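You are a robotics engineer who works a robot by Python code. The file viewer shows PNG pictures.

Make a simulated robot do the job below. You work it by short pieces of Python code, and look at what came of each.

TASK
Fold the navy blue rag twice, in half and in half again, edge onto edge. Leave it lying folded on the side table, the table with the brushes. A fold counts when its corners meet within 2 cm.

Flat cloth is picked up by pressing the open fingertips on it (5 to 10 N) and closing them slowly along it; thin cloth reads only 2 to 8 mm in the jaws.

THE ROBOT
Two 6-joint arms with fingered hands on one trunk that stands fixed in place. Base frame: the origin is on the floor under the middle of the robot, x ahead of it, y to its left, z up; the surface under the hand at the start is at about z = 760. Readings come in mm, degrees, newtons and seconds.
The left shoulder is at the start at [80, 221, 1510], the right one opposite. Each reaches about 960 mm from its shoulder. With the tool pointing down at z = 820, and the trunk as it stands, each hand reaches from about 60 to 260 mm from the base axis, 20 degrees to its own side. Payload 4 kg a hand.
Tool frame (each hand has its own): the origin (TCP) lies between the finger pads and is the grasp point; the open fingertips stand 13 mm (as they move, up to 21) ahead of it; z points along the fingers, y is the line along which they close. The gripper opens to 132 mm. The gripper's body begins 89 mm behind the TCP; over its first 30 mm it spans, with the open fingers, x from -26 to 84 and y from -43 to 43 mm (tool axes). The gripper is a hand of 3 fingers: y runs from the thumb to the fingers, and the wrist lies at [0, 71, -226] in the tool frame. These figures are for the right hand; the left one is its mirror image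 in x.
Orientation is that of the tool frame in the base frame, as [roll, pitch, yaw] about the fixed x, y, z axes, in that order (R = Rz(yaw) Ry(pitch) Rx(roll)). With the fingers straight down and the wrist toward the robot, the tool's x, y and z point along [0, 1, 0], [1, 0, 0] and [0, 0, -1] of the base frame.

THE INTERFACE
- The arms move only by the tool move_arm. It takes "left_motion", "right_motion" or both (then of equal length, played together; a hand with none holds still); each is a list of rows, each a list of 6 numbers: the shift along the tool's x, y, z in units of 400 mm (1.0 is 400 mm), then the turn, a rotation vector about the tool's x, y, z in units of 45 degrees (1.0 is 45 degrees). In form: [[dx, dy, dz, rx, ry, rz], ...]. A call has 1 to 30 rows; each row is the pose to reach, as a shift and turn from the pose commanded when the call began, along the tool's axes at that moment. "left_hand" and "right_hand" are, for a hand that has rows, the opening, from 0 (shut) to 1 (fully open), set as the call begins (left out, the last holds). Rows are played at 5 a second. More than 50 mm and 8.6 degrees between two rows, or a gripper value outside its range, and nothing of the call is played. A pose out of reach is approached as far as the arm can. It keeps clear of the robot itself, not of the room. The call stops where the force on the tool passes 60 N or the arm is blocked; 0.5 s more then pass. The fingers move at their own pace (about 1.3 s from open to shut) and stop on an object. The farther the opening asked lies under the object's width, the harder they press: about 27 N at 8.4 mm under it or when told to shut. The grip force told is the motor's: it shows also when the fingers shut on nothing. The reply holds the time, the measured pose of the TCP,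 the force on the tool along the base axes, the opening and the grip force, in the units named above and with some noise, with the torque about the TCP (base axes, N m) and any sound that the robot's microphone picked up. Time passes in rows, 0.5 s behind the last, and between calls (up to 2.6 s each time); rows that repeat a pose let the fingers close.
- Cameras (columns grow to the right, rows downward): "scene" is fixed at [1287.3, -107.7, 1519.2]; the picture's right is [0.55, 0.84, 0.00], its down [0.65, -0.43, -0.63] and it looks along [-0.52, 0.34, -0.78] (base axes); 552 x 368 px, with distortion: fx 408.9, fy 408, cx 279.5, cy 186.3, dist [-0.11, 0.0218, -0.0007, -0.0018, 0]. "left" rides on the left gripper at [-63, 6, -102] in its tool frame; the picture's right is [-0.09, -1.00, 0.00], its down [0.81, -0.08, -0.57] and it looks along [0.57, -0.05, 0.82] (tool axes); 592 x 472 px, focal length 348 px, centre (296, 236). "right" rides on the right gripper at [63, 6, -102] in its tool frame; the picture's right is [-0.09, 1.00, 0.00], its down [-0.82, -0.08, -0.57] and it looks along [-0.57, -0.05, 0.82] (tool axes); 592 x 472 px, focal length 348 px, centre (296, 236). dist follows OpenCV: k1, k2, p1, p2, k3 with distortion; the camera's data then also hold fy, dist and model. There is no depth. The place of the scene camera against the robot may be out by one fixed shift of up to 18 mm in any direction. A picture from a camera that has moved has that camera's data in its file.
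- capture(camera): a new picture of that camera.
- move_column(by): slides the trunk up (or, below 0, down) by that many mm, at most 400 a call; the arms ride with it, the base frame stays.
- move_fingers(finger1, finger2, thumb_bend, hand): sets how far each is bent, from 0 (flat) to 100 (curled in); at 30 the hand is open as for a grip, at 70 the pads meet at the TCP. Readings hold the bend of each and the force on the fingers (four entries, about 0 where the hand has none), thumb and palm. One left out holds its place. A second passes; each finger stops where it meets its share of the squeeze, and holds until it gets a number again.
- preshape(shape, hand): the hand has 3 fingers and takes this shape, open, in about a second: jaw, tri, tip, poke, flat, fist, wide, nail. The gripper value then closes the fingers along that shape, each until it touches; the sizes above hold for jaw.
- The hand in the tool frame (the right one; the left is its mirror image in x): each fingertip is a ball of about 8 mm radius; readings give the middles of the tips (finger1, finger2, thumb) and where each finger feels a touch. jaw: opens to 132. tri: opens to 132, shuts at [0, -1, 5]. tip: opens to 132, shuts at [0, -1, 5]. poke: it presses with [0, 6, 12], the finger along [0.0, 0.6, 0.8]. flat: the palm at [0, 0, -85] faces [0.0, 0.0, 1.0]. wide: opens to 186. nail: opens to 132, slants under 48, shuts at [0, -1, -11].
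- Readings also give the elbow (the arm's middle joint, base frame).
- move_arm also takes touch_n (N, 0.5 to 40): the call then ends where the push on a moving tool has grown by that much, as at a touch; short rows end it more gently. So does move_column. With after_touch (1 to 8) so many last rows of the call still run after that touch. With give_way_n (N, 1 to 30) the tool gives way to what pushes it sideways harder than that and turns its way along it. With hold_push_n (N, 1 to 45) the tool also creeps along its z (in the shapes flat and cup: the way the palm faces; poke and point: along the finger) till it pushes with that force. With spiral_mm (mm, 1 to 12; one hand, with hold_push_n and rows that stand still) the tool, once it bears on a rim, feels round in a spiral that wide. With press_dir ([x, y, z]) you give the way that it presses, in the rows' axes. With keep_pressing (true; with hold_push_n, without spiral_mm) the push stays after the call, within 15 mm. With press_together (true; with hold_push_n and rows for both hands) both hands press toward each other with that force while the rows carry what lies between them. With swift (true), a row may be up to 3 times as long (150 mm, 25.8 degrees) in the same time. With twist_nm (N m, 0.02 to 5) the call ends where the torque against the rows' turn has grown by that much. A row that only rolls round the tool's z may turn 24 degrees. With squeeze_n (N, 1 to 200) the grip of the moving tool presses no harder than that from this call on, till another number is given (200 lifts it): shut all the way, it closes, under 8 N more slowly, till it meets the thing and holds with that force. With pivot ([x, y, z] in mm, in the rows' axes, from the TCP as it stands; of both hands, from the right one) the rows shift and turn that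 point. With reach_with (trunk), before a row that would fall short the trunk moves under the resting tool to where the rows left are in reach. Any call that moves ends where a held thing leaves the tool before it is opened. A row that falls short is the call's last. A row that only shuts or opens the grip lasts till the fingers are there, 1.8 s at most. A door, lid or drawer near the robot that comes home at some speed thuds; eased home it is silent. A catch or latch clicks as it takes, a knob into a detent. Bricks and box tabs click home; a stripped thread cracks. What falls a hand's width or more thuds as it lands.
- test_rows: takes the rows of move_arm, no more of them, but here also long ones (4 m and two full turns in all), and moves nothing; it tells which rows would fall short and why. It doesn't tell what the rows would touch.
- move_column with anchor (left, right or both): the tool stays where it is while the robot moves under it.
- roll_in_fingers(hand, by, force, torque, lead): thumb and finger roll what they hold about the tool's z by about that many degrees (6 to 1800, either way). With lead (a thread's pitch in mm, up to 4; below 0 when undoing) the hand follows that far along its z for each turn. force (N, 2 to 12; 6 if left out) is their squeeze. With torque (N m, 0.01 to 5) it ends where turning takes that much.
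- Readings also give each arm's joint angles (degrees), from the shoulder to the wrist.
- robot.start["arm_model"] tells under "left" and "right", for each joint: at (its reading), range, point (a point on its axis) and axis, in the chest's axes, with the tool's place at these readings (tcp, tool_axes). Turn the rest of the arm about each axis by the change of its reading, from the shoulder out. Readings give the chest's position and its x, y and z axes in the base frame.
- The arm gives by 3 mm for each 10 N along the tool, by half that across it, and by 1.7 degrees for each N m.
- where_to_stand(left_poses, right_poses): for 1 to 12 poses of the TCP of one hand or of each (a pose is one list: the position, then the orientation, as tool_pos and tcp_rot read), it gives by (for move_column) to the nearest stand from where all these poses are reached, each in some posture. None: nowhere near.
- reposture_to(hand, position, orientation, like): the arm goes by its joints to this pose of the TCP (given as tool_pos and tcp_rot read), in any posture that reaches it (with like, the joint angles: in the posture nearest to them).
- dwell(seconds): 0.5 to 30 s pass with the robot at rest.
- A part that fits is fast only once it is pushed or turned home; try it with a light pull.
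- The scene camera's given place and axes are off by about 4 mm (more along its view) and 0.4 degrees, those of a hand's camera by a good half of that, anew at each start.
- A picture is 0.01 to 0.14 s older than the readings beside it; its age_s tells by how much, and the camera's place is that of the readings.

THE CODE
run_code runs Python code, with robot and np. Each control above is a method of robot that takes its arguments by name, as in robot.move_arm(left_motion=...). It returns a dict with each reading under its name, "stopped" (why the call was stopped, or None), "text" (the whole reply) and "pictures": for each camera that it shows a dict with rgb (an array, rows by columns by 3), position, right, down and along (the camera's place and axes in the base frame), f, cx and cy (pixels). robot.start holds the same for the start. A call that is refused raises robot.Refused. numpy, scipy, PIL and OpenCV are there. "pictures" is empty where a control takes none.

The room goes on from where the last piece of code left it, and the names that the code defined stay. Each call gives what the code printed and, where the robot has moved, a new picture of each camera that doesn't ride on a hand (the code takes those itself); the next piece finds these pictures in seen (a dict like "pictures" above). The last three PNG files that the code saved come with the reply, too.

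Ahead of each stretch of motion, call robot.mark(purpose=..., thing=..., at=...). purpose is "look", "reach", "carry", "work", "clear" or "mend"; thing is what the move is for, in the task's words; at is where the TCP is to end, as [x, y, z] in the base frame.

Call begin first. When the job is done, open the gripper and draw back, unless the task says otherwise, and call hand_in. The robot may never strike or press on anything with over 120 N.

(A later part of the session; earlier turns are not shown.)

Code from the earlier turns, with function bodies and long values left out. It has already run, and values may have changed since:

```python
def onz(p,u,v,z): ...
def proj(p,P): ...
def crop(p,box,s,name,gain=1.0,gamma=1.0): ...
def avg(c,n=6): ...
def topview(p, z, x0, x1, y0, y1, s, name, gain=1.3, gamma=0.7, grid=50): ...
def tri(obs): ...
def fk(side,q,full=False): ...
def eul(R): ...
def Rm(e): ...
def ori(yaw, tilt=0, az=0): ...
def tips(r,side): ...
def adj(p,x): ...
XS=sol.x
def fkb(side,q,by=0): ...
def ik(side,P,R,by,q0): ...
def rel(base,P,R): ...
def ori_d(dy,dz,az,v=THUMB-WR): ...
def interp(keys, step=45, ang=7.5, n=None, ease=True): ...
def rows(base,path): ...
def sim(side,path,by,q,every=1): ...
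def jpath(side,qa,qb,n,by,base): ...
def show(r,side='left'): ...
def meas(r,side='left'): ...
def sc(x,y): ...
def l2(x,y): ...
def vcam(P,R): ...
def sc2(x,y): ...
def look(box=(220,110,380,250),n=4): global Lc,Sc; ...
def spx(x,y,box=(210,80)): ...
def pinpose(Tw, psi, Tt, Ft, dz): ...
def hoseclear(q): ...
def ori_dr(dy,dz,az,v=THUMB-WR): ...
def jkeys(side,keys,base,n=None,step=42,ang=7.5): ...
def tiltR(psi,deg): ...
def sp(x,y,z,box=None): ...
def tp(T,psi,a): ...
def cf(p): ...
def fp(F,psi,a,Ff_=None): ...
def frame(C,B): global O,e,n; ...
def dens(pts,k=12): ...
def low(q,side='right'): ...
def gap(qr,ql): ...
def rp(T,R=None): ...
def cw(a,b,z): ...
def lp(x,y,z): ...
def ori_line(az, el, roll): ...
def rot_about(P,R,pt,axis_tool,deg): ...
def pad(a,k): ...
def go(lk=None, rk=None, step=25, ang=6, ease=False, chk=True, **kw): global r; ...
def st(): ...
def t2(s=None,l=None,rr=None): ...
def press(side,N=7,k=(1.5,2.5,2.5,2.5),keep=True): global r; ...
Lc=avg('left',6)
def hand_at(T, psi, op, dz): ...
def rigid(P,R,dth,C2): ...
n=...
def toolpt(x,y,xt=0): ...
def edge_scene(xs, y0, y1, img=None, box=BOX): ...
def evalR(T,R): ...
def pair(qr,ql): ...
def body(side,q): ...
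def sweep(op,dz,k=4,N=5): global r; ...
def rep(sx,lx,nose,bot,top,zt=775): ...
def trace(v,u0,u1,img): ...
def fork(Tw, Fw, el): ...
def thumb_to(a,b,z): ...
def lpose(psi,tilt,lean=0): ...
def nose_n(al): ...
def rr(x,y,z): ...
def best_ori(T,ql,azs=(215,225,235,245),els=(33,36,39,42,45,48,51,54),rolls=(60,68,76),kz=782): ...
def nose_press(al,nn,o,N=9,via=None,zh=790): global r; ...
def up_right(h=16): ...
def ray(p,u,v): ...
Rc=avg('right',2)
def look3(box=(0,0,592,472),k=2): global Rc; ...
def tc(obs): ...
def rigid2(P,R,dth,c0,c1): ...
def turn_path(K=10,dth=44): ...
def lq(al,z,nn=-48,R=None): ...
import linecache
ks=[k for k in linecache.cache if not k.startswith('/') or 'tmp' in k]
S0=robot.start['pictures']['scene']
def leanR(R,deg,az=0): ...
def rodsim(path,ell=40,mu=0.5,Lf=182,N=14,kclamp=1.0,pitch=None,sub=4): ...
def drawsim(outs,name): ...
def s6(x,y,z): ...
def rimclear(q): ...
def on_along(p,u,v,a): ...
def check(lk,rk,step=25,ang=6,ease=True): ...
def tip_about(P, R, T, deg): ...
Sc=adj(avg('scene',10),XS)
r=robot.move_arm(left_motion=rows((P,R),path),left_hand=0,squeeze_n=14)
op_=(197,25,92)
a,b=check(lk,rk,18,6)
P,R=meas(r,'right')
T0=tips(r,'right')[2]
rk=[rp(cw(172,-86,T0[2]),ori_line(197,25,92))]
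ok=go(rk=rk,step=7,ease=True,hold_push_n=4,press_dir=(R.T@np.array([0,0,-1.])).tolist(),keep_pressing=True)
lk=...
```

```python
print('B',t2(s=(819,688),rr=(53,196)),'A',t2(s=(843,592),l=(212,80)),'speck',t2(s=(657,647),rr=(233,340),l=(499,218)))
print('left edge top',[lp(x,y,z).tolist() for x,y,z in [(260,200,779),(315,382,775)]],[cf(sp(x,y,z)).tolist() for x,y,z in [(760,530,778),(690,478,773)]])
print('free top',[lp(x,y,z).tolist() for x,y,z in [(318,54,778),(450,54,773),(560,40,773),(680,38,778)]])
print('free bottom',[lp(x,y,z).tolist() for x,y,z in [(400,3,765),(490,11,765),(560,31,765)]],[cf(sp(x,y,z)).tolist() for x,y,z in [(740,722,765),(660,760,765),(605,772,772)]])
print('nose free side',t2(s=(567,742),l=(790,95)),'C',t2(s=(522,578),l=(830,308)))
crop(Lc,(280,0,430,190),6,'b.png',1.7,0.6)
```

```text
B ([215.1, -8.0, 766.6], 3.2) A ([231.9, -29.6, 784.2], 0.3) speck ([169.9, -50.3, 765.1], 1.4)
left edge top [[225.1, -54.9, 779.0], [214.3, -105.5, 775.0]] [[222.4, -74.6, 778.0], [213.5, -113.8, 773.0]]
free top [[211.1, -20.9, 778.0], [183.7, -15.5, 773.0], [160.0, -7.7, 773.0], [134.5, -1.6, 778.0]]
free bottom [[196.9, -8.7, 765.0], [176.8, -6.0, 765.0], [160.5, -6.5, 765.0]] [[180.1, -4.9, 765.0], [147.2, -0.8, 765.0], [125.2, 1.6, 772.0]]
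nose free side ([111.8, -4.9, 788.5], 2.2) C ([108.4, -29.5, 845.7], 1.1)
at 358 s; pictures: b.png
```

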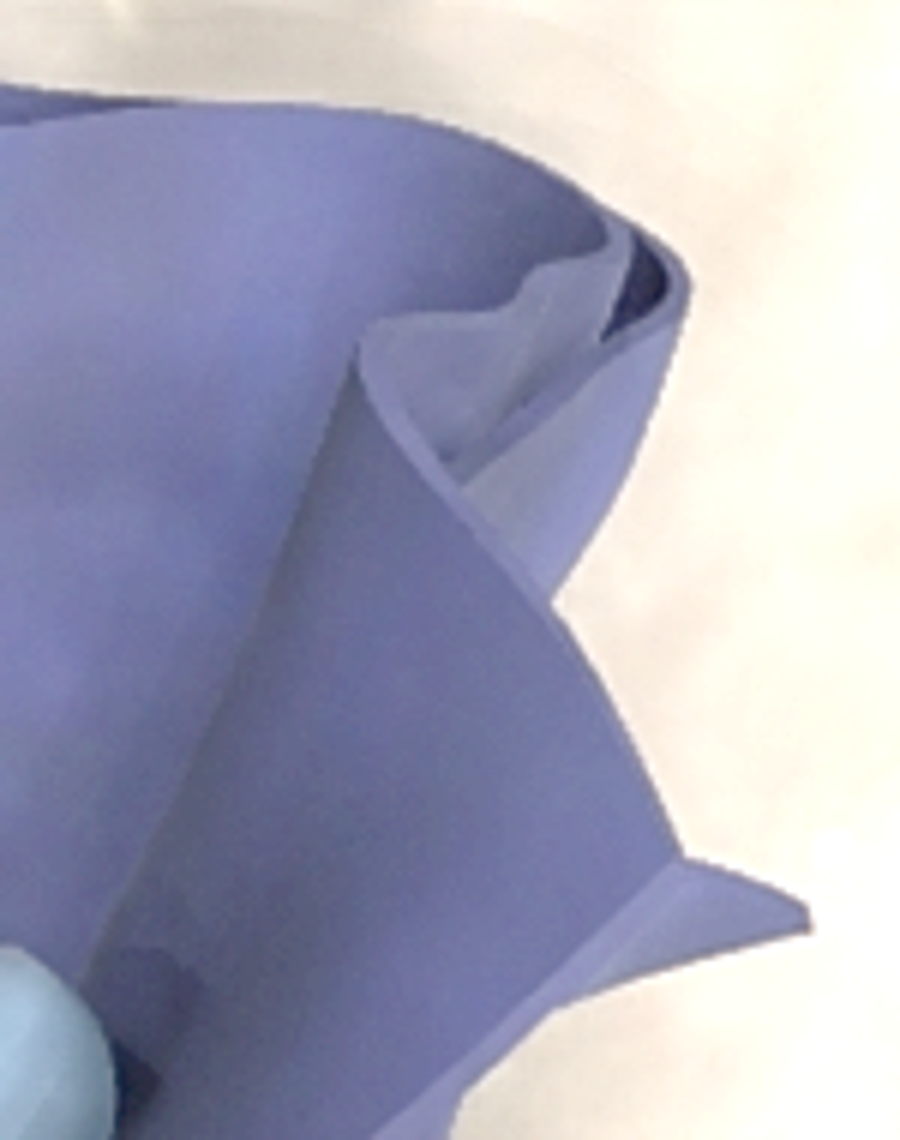

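```python
print('nose',[cf(sp(x,y,790)).tolist() for x,y in [(567,742),(520,690),(470,620),(435,560)]])
print('nose right cam',[on_n for on_n in [t2(s=(436,560),rr=(545,405)),t2(s=(470,620),rr=(520,290)),t2(s=(565,735),rr=(502,170))]])
LH=9
lk=[(cw(162,-56,832),leanR(ori(84),2,10)),(cw(171,-54,803),leanR(ori(80),4,10))]
a,b=check(lk,None,9,3)
print(lq(174,778,-54,leanR(ori(78),5,10)))
```

```text
nose [[112.8, -1.9, 790.0], [107.8, -29.7, 790.0], [105.2, -66.6, 790.0], [105.3, -98.4, 790.0]]
nose right cam [([106.4, -92.1, 795.9], 2.9), ([108.0, -62.7, 794.0], 4.2), ([114.2, -8.4, 785.7], 0.7)]
[145.0, -58.0, 851.0] [172.0, -87.0, 772.0] 0.0 0.0 (51, 'thumb') low 896 rim 48 hose 245 kn 786
[150.0, -58.0, 847.0] [172.0, -87.0, 772.0] 0.0 0.0 (46, 'thumb') low 896 rim 48 hose 245 kn 786
[156.0, -57.0, 841.0] [172.0, -87.0, 772.0] 0.0 0.0 (40, 'thumb') low 896 rim 48 hose 245 kn 786
[160.0, -56.0, 835.0] [172.0, -87.0, 772.0] 0.0 0.0 (35, 'thumb') low 896 rim 48 hose 245 kn 786
[164.0, -56.0, 828.0] [172.0, -87.0, 772.0] 0.0 0.0 (29, 'thumb') low 896 rim 48 hose 245 kn 786
[167.0, -55.0, 820.0] [172.0, -87.0, 772.0] 0.0 0.0 (23, 'thumb') low 896 rim 48 hose 245 kn 786
[169.0, -54.0, 812.0] [172.0, -87.0, 772.0] 0.0 0.0 (18, 'thumb') low 896 rim 48 hose 245 kn 786
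[171.0, -54.0, 806.0] [172.0, -87.0, 772.0] 0.0 0.0 (14, 'thumb') low 896 rim 48 hose 245 kn 786
[171.0, -54.0, 803.0] [172.0, -87.0, 772.0] 0.0 0.0 (12, 'thumb') low 896 rim 48 hose 245 kn 786
(array([ 13.02933921,  54.75924532,   0.        ,  32.96063583,
        36.50034068, -99.97013174,  65.82073037]), np.float64(4.165166868828293e-13))
at 358 s; pictures: none, as the robot has not moved
```

```python
robot.mark(purpose="work",thing="navy blue rag",at=[float(v) for v in lk[-1][0]])
go(lk=lk,step=9,ang=3,ease=True); print(r['left_grip_width'])
look3()
```

```text
rows 9 err 0.0 gap 15.0 hose 247.0 low 892.0
t 360.0 None L [[178.7, -40.6, 801.6], [180.9, -64.2, 800.2], [162.0, -52.6, 800.9]] [-0.6, 0.2, 0.8] R thumb [171.4, -86.7, 772.7] [0.6, 1.6, 4.4]
5.8
at 360 s; pictures: scene, b.png, c.png, a.png
```

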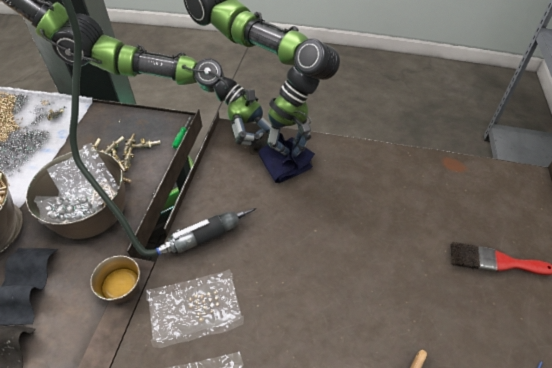

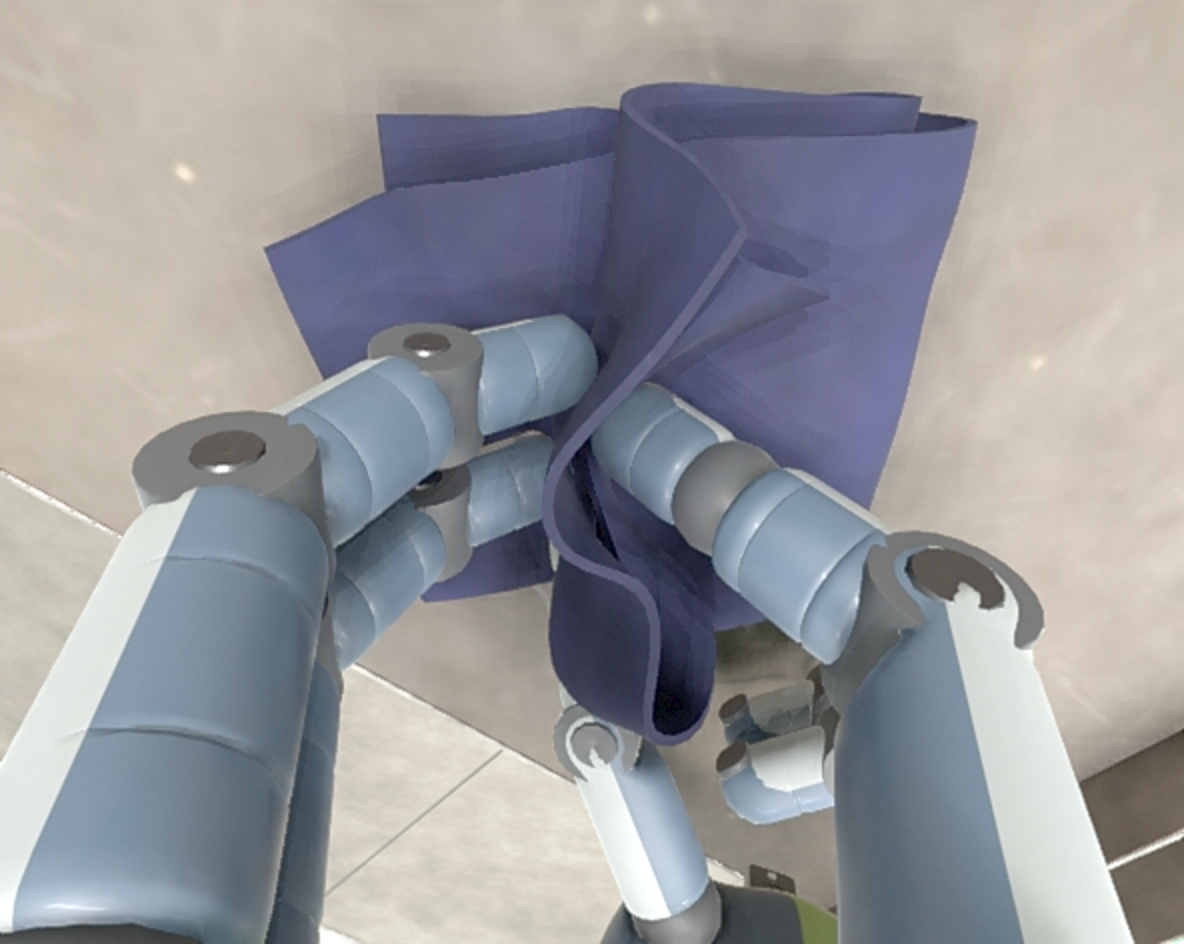

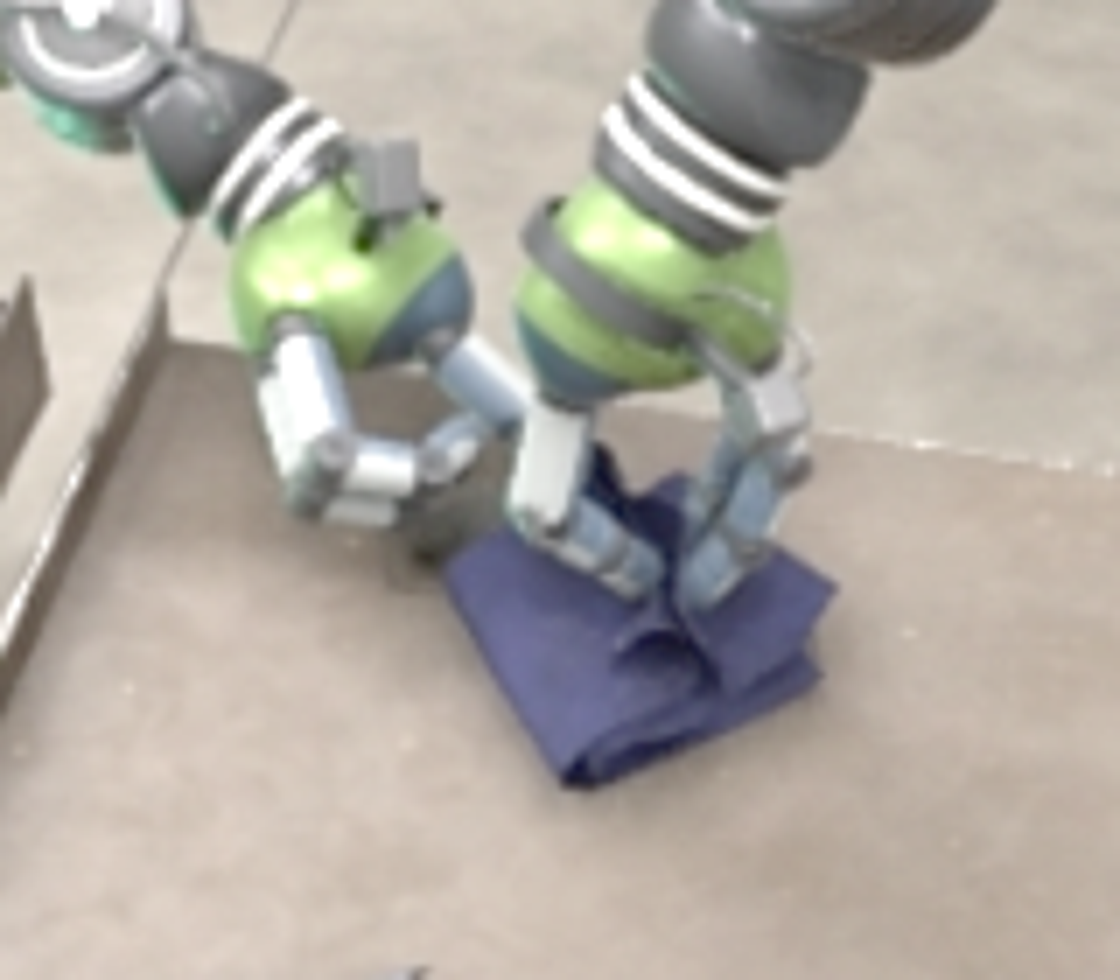

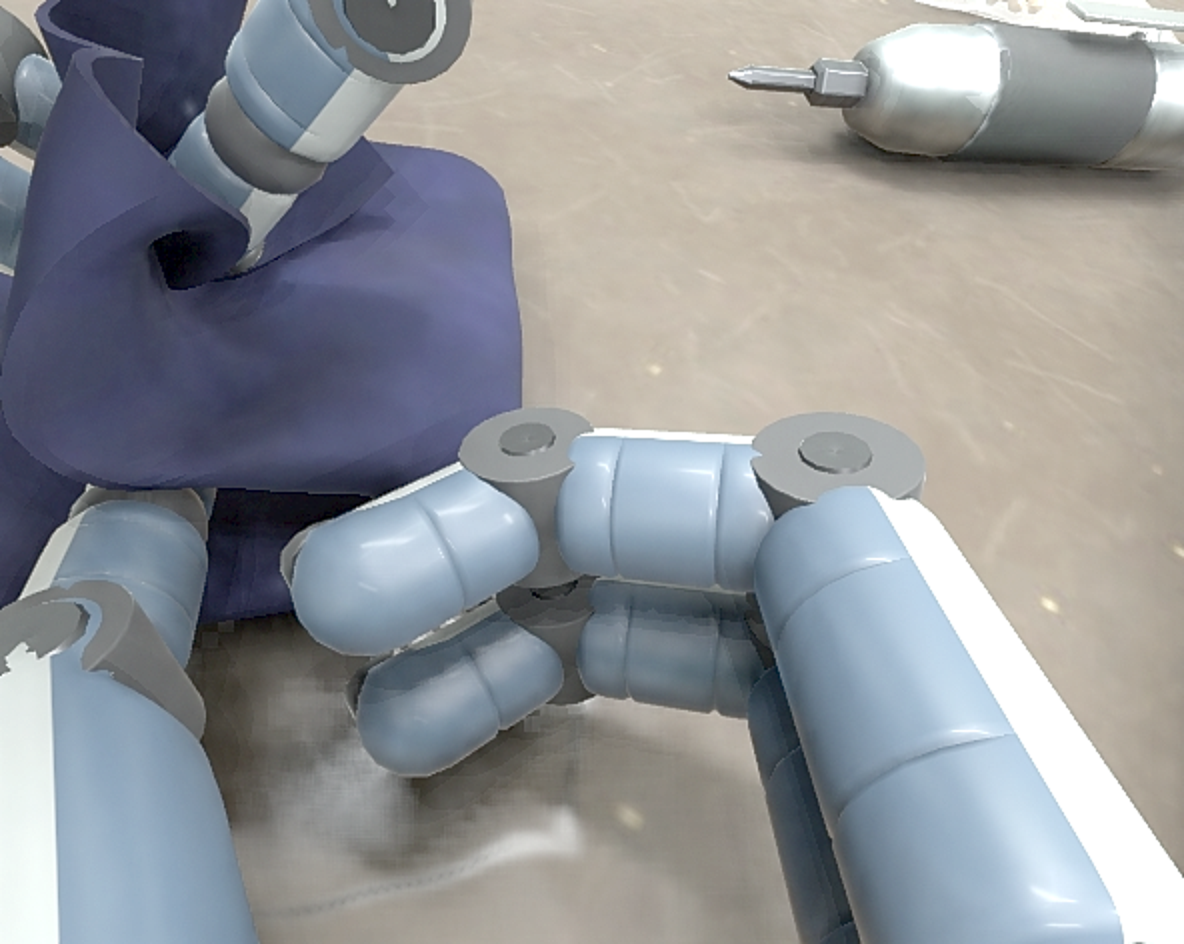

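```python
print('B',t2(s=(821,678),l=(377,115)),'A',t2(s=(838,587),l=(264,247)),'NL',t2(s=(680,473),l=(424,601)),lp(424,601,773))
print('outer nose',t2(s=(562,783),l=(975,123)),'inner nose',t2(s=(585,785),l=(921,97)))
print('nose line',[lp(x,y,z).tolist() for x,y,z in [(975,123,782),(935,260,782),(905,390,783),(873,505,784)]],'hem nose',cf(sp(443,570,784)))
print('free top',[lp(x,y,z).tolist() for x,y,z in [(385,190,776),(500,176,772),(612,153,772)]])
print('free bottom',[lp(x,y,z).tolist() for x,y,z in [(480,117,765),(600,108,765)]])
print('C',t2(s=(615,657),l=(829,297)),'D',lp(745,232,835))
crop(Lc,(290,20,510,130),5,'b.png',1.8,0.6)
crop(Sc,(255,135,320,190),18,'c.png',2.6,0.75)
```

```text
B ([213.3, -7.2, 770.5], 0.5) A ([228.1, -26.4, 791.9], 0.3) NL ([212.0, -119.5, 772.0], 0.7) [ 211.7 -119.6  773. ]
outer nose ([109.0, -0.5, 772.8], 1.2) inner nose ([117.5, 2.0, 769.5], 0.1)
nose line [[112.4, -1.0, 782.0], [112.0, -23.1, 782.0], [110.4, -48.0, 783.0], [109.9, -74.5, 784.0]] hem nose [108.1 -98.1 784. ]
free top [[211.9, -18.8, 776.0], [191.5, -15.6, 772.0], [171.1, -10.4, 772.0]]
free bottom [[196.1, -6.6, 765.0], [173.8, -3.7, 765.0]]
C ([137.8, -23.2, 801.9], 2.7) D [157.4 -10.2 835. ]
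at 360 s; pictures: b.png, c.png
```

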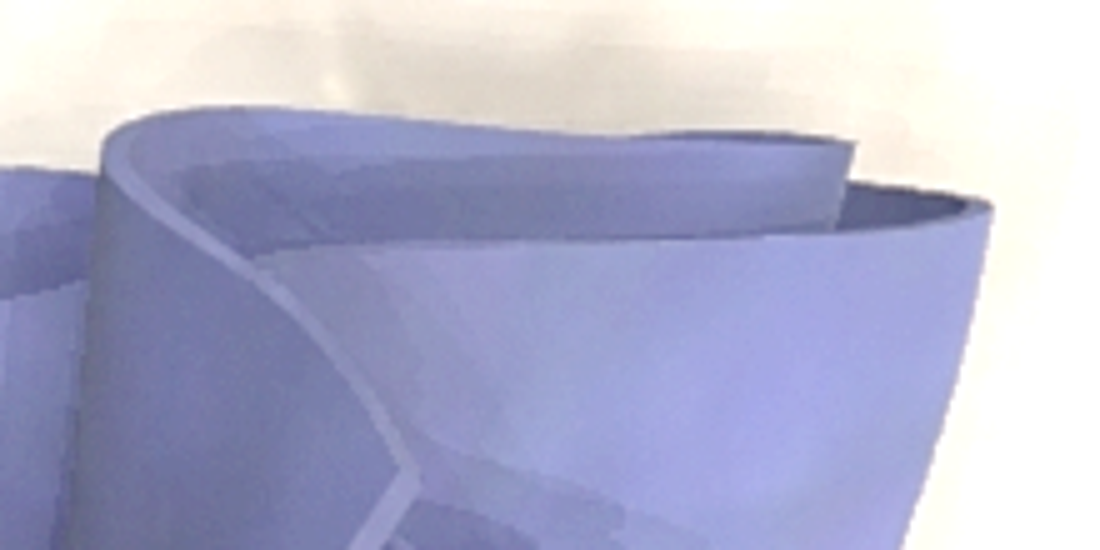

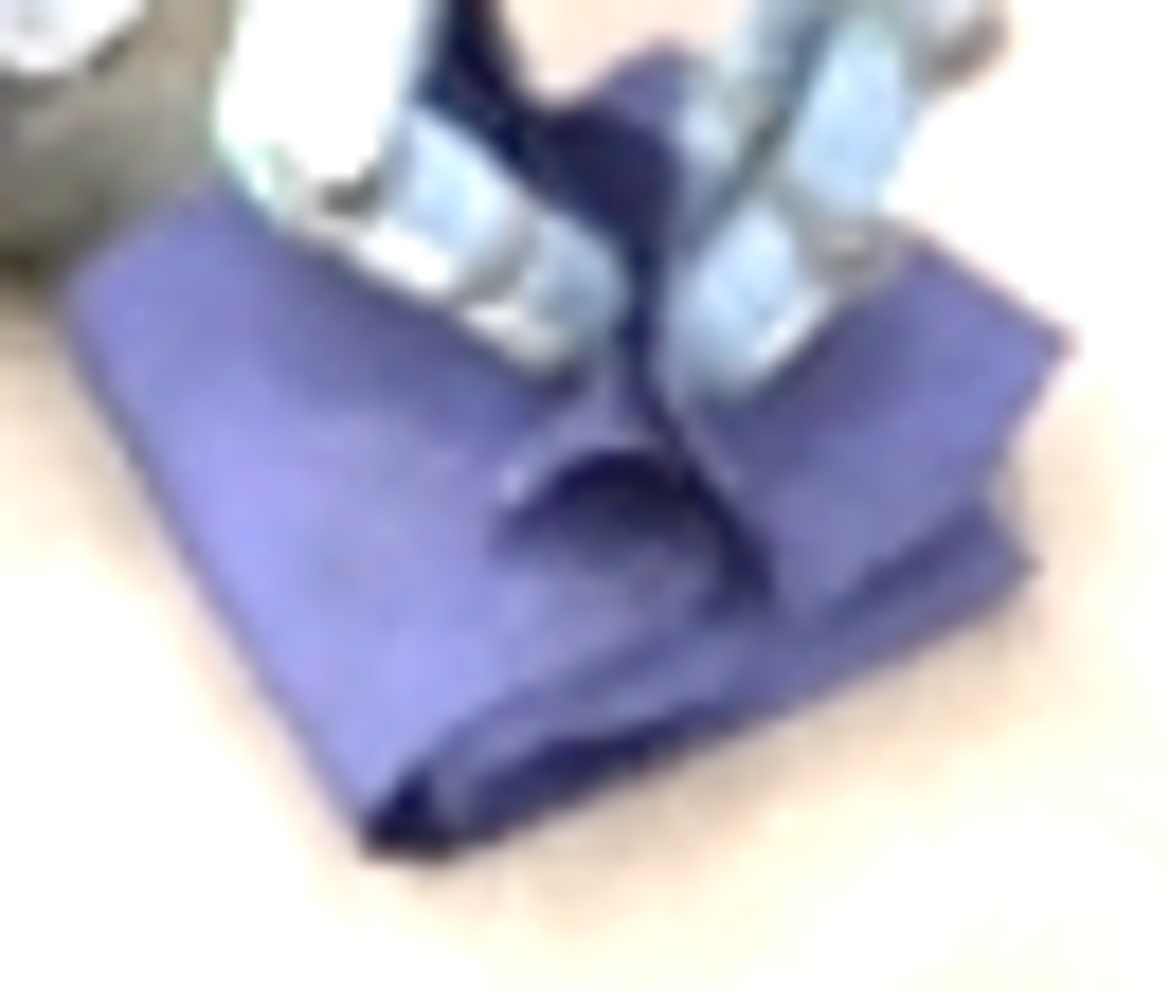

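```python
crop(S0,(220,120,400,260),6,'a.png',1.4,0.62)
hits=[k for k in ks if any(('cell' in l or 'mesh' in l) for l in linecache.cache[k][2])]
print(hits)
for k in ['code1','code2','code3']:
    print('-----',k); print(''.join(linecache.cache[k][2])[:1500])
```

```text
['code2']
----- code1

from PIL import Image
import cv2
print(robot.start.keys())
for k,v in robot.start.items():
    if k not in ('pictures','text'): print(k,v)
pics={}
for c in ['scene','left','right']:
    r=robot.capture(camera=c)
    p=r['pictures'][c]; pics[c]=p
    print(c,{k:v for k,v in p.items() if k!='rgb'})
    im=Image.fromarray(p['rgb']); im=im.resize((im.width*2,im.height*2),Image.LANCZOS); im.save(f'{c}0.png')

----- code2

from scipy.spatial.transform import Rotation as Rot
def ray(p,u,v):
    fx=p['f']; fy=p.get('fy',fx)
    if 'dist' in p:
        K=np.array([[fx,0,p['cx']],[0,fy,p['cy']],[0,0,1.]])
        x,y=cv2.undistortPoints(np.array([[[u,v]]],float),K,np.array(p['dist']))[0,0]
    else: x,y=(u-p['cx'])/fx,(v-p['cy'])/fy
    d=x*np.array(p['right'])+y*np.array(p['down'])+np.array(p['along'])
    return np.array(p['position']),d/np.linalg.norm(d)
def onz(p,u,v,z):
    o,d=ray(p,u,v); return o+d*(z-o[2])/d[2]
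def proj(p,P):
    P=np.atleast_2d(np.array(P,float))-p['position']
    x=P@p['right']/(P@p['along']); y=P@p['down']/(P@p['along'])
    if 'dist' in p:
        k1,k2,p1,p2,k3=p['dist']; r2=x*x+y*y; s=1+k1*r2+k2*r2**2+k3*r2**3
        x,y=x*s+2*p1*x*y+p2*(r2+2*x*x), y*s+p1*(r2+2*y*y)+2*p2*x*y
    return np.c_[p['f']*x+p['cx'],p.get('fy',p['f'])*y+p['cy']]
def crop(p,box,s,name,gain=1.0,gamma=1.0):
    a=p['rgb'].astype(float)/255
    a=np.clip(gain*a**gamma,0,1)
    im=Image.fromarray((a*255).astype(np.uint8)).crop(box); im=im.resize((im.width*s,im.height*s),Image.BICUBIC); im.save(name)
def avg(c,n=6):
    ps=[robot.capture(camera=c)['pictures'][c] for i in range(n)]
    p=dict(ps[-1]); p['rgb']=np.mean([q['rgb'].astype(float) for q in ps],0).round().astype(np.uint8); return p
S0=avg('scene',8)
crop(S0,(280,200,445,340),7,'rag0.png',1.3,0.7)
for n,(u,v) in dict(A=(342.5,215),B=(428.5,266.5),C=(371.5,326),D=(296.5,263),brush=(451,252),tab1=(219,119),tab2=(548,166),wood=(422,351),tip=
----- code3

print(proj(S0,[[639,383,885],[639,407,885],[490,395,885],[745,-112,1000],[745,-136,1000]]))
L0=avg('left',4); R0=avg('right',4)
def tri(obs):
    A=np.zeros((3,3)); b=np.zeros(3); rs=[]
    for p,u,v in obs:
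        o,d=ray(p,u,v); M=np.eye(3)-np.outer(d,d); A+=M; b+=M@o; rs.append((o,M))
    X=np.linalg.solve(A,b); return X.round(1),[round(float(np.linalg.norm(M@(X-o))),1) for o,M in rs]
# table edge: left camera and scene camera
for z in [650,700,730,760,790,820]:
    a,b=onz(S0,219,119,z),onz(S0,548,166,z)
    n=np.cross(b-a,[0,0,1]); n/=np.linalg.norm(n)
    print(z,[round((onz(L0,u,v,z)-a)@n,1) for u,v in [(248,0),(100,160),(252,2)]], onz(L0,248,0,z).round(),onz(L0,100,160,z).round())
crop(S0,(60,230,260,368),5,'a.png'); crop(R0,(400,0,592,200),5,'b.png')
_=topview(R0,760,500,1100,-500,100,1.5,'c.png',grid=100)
at 360 s; pictures: a.png
```

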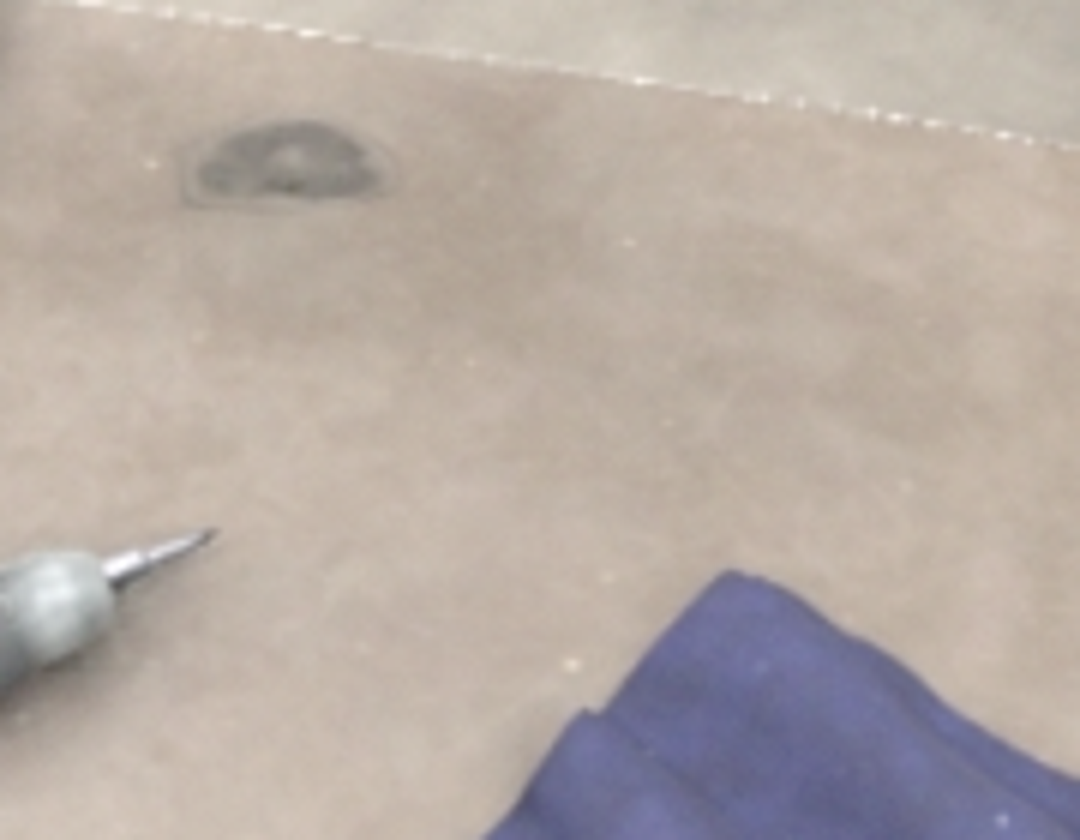

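```python
crop(S0,(280,200,445,340),7,'a.png',1.4,0.62)
Pc=[onz(S0,u,v,765) for u,v in [(342.5,215),(428.5,266.5),(371.5,326),(296.5,263)]]
print([p.round() for p in Pc],[round(np.linalg.norm(Pc[i]-Pc[(i+1)%4]),1) for i in range(4)])
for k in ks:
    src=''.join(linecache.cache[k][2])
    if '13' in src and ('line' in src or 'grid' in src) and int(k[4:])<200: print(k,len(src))
```

```text
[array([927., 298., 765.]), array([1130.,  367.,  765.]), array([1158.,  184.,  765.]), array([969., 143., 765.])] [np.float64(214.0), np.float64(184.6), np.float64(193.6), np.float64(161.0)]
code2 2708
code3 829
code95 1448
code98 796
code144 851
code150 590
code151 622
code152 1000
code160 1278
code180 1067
at 360 s; pictures: a.png
```

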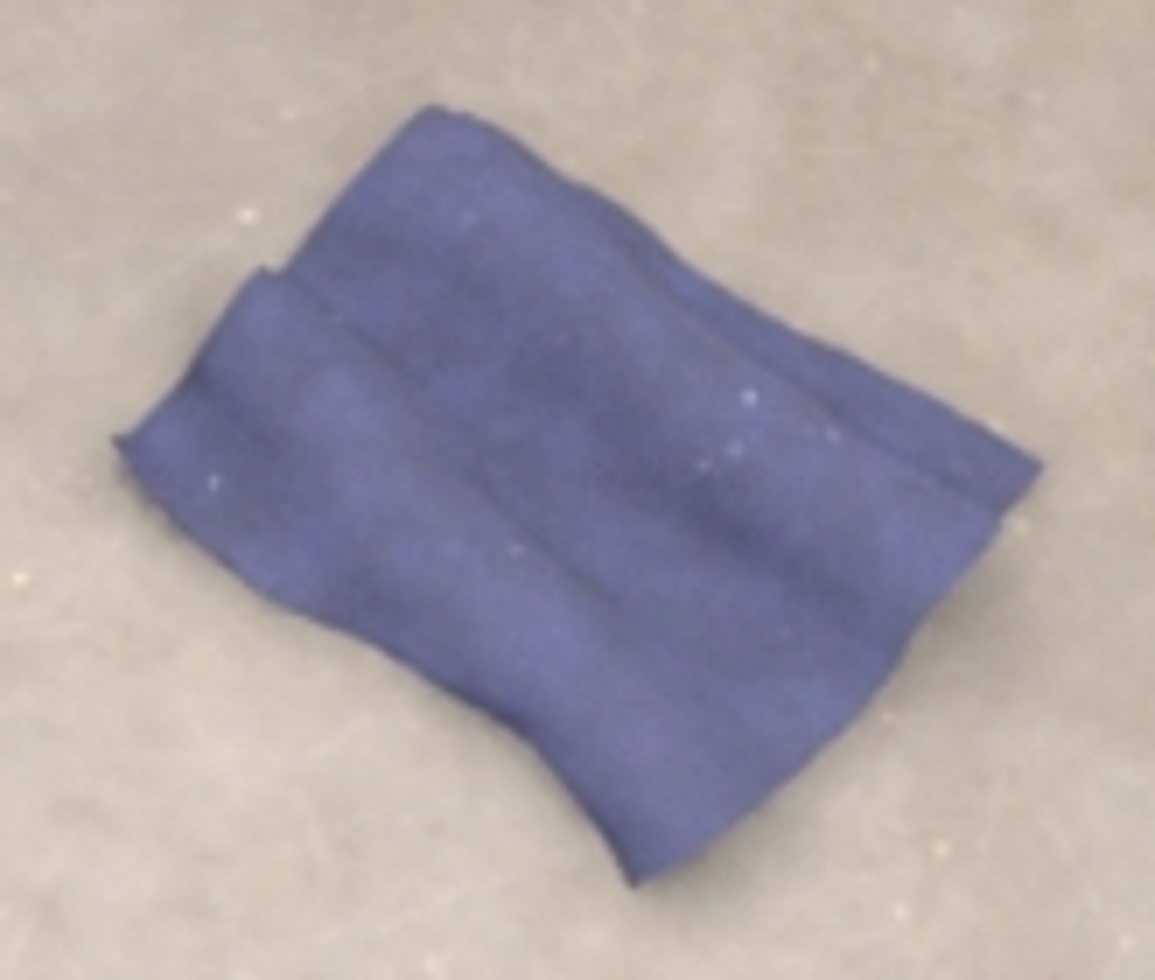

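```python
for z in (782,790,798):
    print(z,'outer flap edge',[lp(x,y,z).tolist() for x,y in [(940,133),(850,135),(760,138),(690,142)]])
print('scene outer flap edge',[[cf(sp(x,y,z)).tolist() for z in (785,795)] for x,y in [(590,745),(630,715),(680,695)]])
print('inner flap edge',[lp(x,y,z).tolist() for x,y,z in [(890,95,782),(800,94,786),(730,87,786),(660,85,790),(622,100,800)]])
print('flap hem',[[rr(x,y,z).tolist() for z in (790,800)] for x,y in [(60,470),(200,490),(370,495)]])
print('base hem',lp(424,601,772),lp(550,582,772),rr(205,622,772),rr(290,607,774))
print('flap hem left cam',[lp(x,y,z).tolist() for x,y,z in [(720,632,797),(770,622,795)]], t2(l=(720,632),rr=(290,492)))
```

```text
782 outer flap edge [[117.6, -2.8, 782.0], [132.2, -4.1, 782.0], [146.9, -5.5, 782.0], [158.4, -6.8, 782.0]]
790 outer flap edge [[121.0, -2.4, 790.0], [134.7, -3.5, 790.0], [148.5, -4.8, 790.0], [159.3, -6.1, 790.0]]
798 outer flap edge [[124.4, -1.9, 798.0], [137.2, -3.0, 798.0], [150.1, -4.2, 798.0], [160.1, -5.4, 798.0]]
scene outer flap edge [[[120.9, -1.4, 785.0], [117.3, 6.3, 795.0]], [[138.9, -7.9, 785.0], [135.1, -0.2, 795.0]], [[158.3, -9.1, 785.0], [154.2, -1.2, 795.0]]]
inner flap edge [[127.3, 2.1, 782.0], [142.6, 1.4, 786.0], [153.7, 1.7, 786.0], [164.8, 1.4, 790.0], [170.5, -0.5, 800.0]]
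flap hem [[[180.6, -101.3, 790.0], [174.6, -108.1, 800.0]], [[161.1, -104.7, 790.0], [157.1, -111.1, 800.0]], [[136.6, -105.5, 790.0], [135.2, -111.8, 800.0]]]
base hem [ 212.  -120.5  772. ] [ 179.3 -111.4  772. ] [ 162.6 -118.1  772. ] [ 149.7 -116.8  774. ]
flap hem left cam [[140.5, -101.5, 797.0], [129.5, -99.6, 795.0]] ([143.5, -106.2, 793.7], 4.1)
at 360 s; pictures: none, as the robot has not moved
```

```python
P,R=meas(r,'left')
Rl=leanR(tiltR(80,-3),4,10)
lk=[(cw(172,-53.5,790),Rl),(cw(172,-53.5,783),Rl)]
robot.mark(purpose="work",thing="navy blue rag",at=[float(v) for v in cw(172,-53.5,779)])
go(lk=lk,step=8,chk=False)
press('left',5,k=(1.5,2.5,3,3))
P,R=meas(r,'right'); T0=tips(r,'right')[2]
rk=[rp(T0+[0,0,4]-3*n,R),rp(cw(168,-112,780),R),rp(cw(158,-134,790),ori_line(200,27,92))]
robot.mark(purpose="clear",thing="navy blue rag",at=[float(v) for v in rk[-1][0]])
go(rk=rk,step=12,ease=True,chk=False)
look3()
```

```text
t 361.0 None L [[179.0, -39.9, 781.2], [180.6, -63.8, 780.0], [162.3, -51.9, 781.2]] [-0.1, -0.7, 3.4] R thumb [171.2, -86.9, 772.6] [-0.1, 1.4, 3.7]
t 362.0 None L [[178.6, -40.7, 779.6], [180.2, -64.5, 778.3], [161.9, -52.6, 779.6]] [0.7, -0.1, 5.8] R thumb [172.6, -86.6, 773.3] [0.5, -0.1, 3.9]
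t 364.7 None L [[178.9, -40.4, 779.3], [180.4, -64.3, 778.0], [162.2, -52.4, 779.3]] [-1.0, -0.6, 6.0] R thumb [157.2, -133.0, 785.3] [0.0, -0.4, 0.5]
at 365 s; pictures: scene, b.png, c.png, a.png
```

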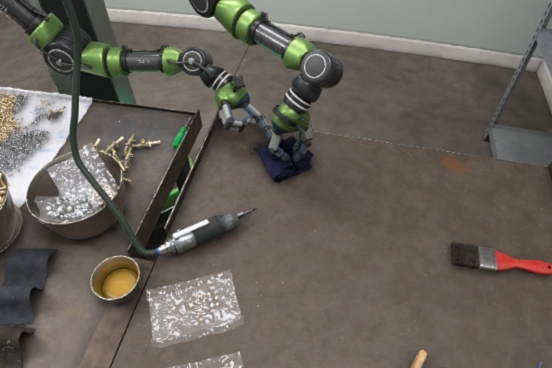

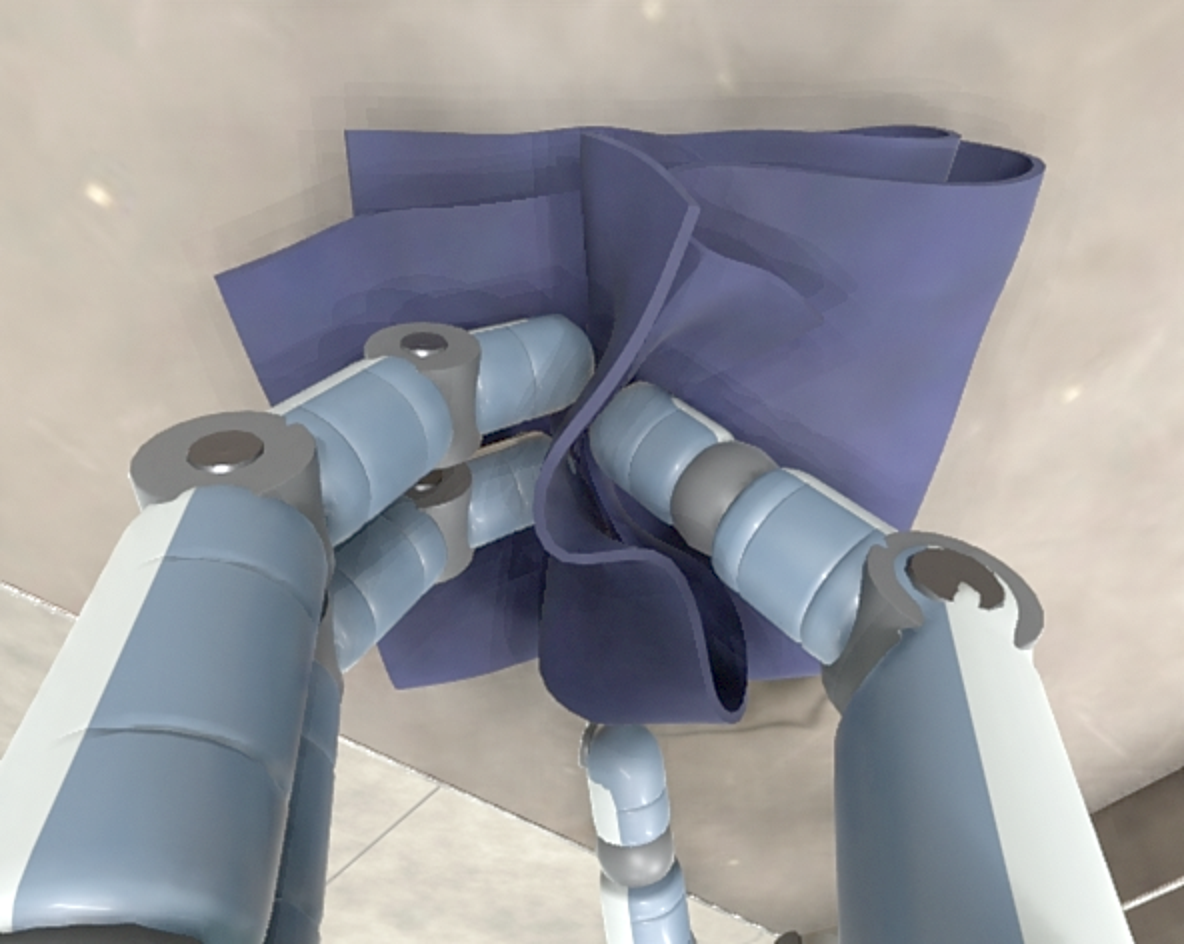

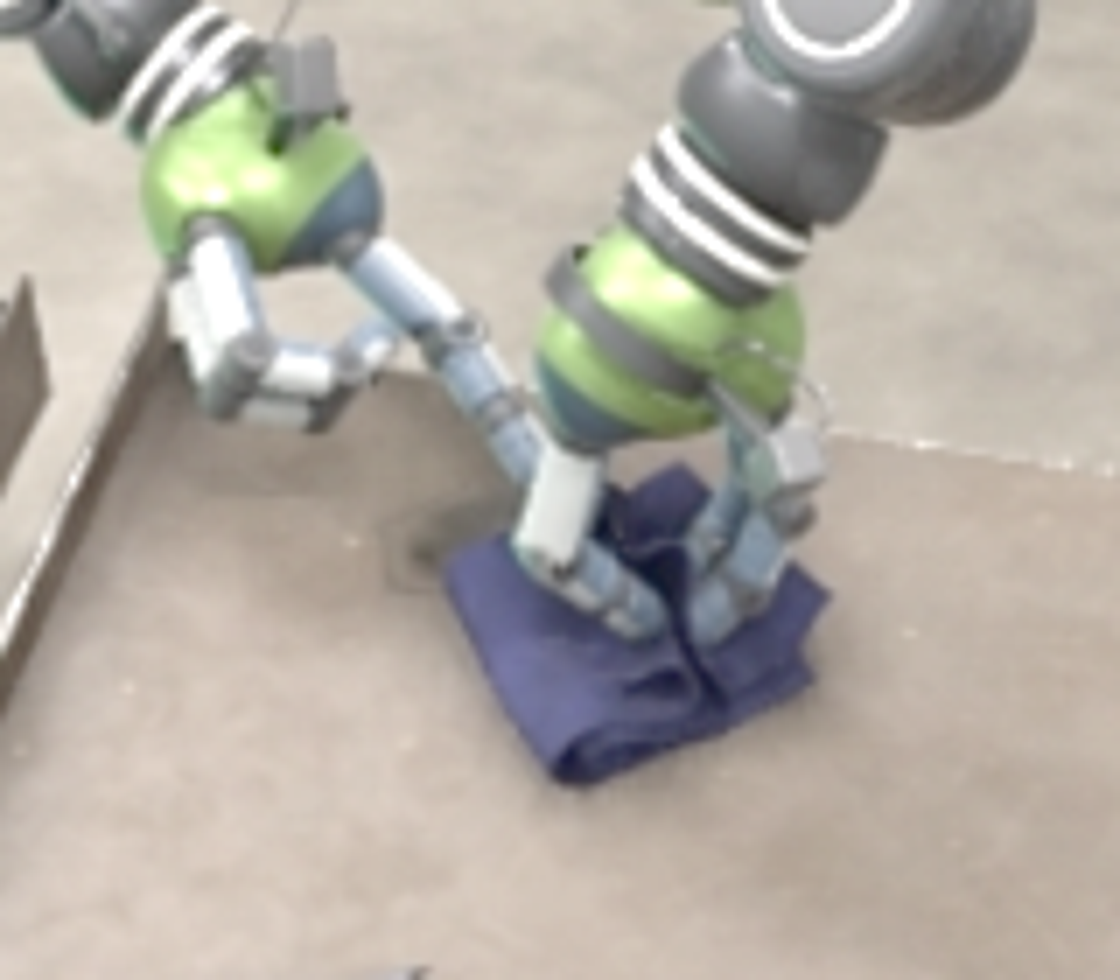

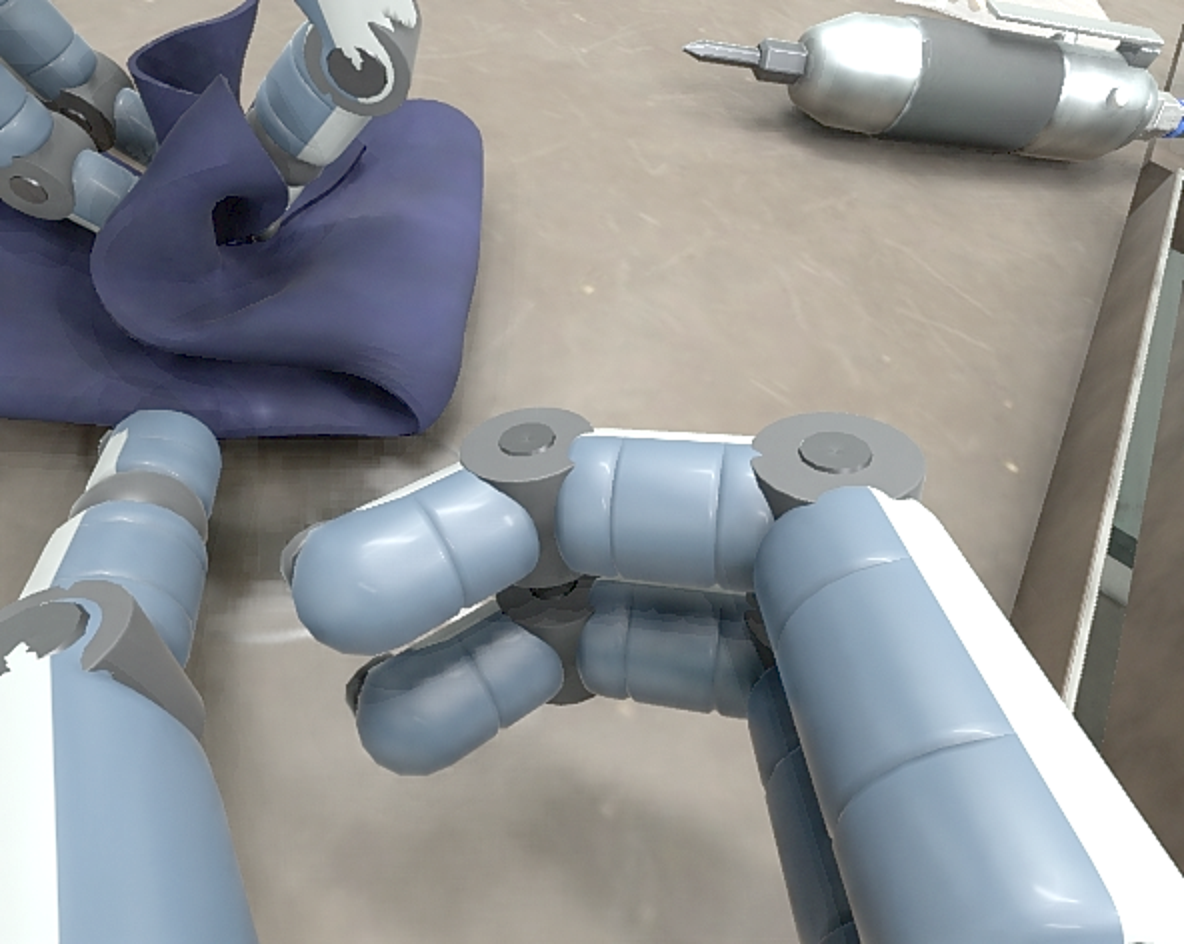

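```python
print('B',t2(s=(814,682),l=(345,130)),'A',t2(s=(832,597),l=(216,277)),'NL',t2(s=(682,463),l=(397,688)))
print('outer nose',t2(s=(551,772),l=(1045,166)),[lp(1045,166,z).tolist() for z in (775,782)],'inner nose',[lp(961,136,z).tolist() for z in (772,778)])
print('hem kink',[rr(418,432,z).tolist() for z in (766,772,778)],'outer there',[rr(452,400,z).tolist() for z in (772,780)],t2(s=(443,572),rr=(445,412)))
print('nose line',[lp(x,y,782).tolist() for x,y in [(1000,280),(955,400),(912,525)]],[rr(x,y,782).tolist() for x,y in [(483,150),(477,260),(462,350)]])
print('base hem',[rr(x,y,770).tolist() for x,y in [(0,416),(105,427),(230,437),(330,436)]])
print('flap hem',[[rr(x,y,z).tolist() for z in (778,785)] for x,y in [(150,345),(250,362),(340,372),(395,398)]])
print('flap hem L',t2(l=(790,680),rr=(290,365)))
crop(Rc,(40,120,260,240),5,'a.png',1.9,0.6)
Sc=adj(avg('scene',10),XS); crop(Sc,(255,135,320,190),18,'c.png',2.6,0.75)
```

```text
B ([211.7, -8.7, 767.6], 0.8) A ([226.3, -26.1, 788.1], 0.7) NL ([208.0, -109.6, 787.7], 0.8)
outer nose ([106.7, -4.7, 775.8], 1.5) [[105.0, -6.0, 775.0], [109.6, -5.3, 782.0]] inner nose [[117.9, -3.0, 772.0], [121.1, -2.5, 778.0]]
hem kink [[119.0, -109.8, 766.0], [118.6, -114.1, 772.0], [118.2, -118.3, 778.0]] outer there [[111.7, -104.2, 772.0], [111.6, -110.5, 780.0]] ([112.5, -108.0, 771.9], 0.7)
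nose line [[109.9, -21.8, 782.0], [110.0, -42.5, 782.0], [109.3, -68.9, 782.0]] [[108.3, -20.8, 782.0], [108.1, -67.1, 782.0], [110.2, -97.5, 782.0]]
base hem [[200.5, -116.5, 770.0], [181.2, -117.3, 770.0], [157.3, -117.6, 770.0], [137.4, -115.5, 770.0]]
flap hem [[[174.8, -101.1, 778.0], [171.1, -107.0, 785.0]], [[154.6, -103.3, 778.0], [152.1, -109.1, 785.0]], [[136.1, -103.8, 778.0], [134.6, -109.6, 785.0]], [[123.8, -109.7, 778.0], [123.0, -115.1, 785.0]]]
flap hem L ([135.4, -107.9, 788.4], 8.9)
at 365 s; pictures: a.png, c.png
```

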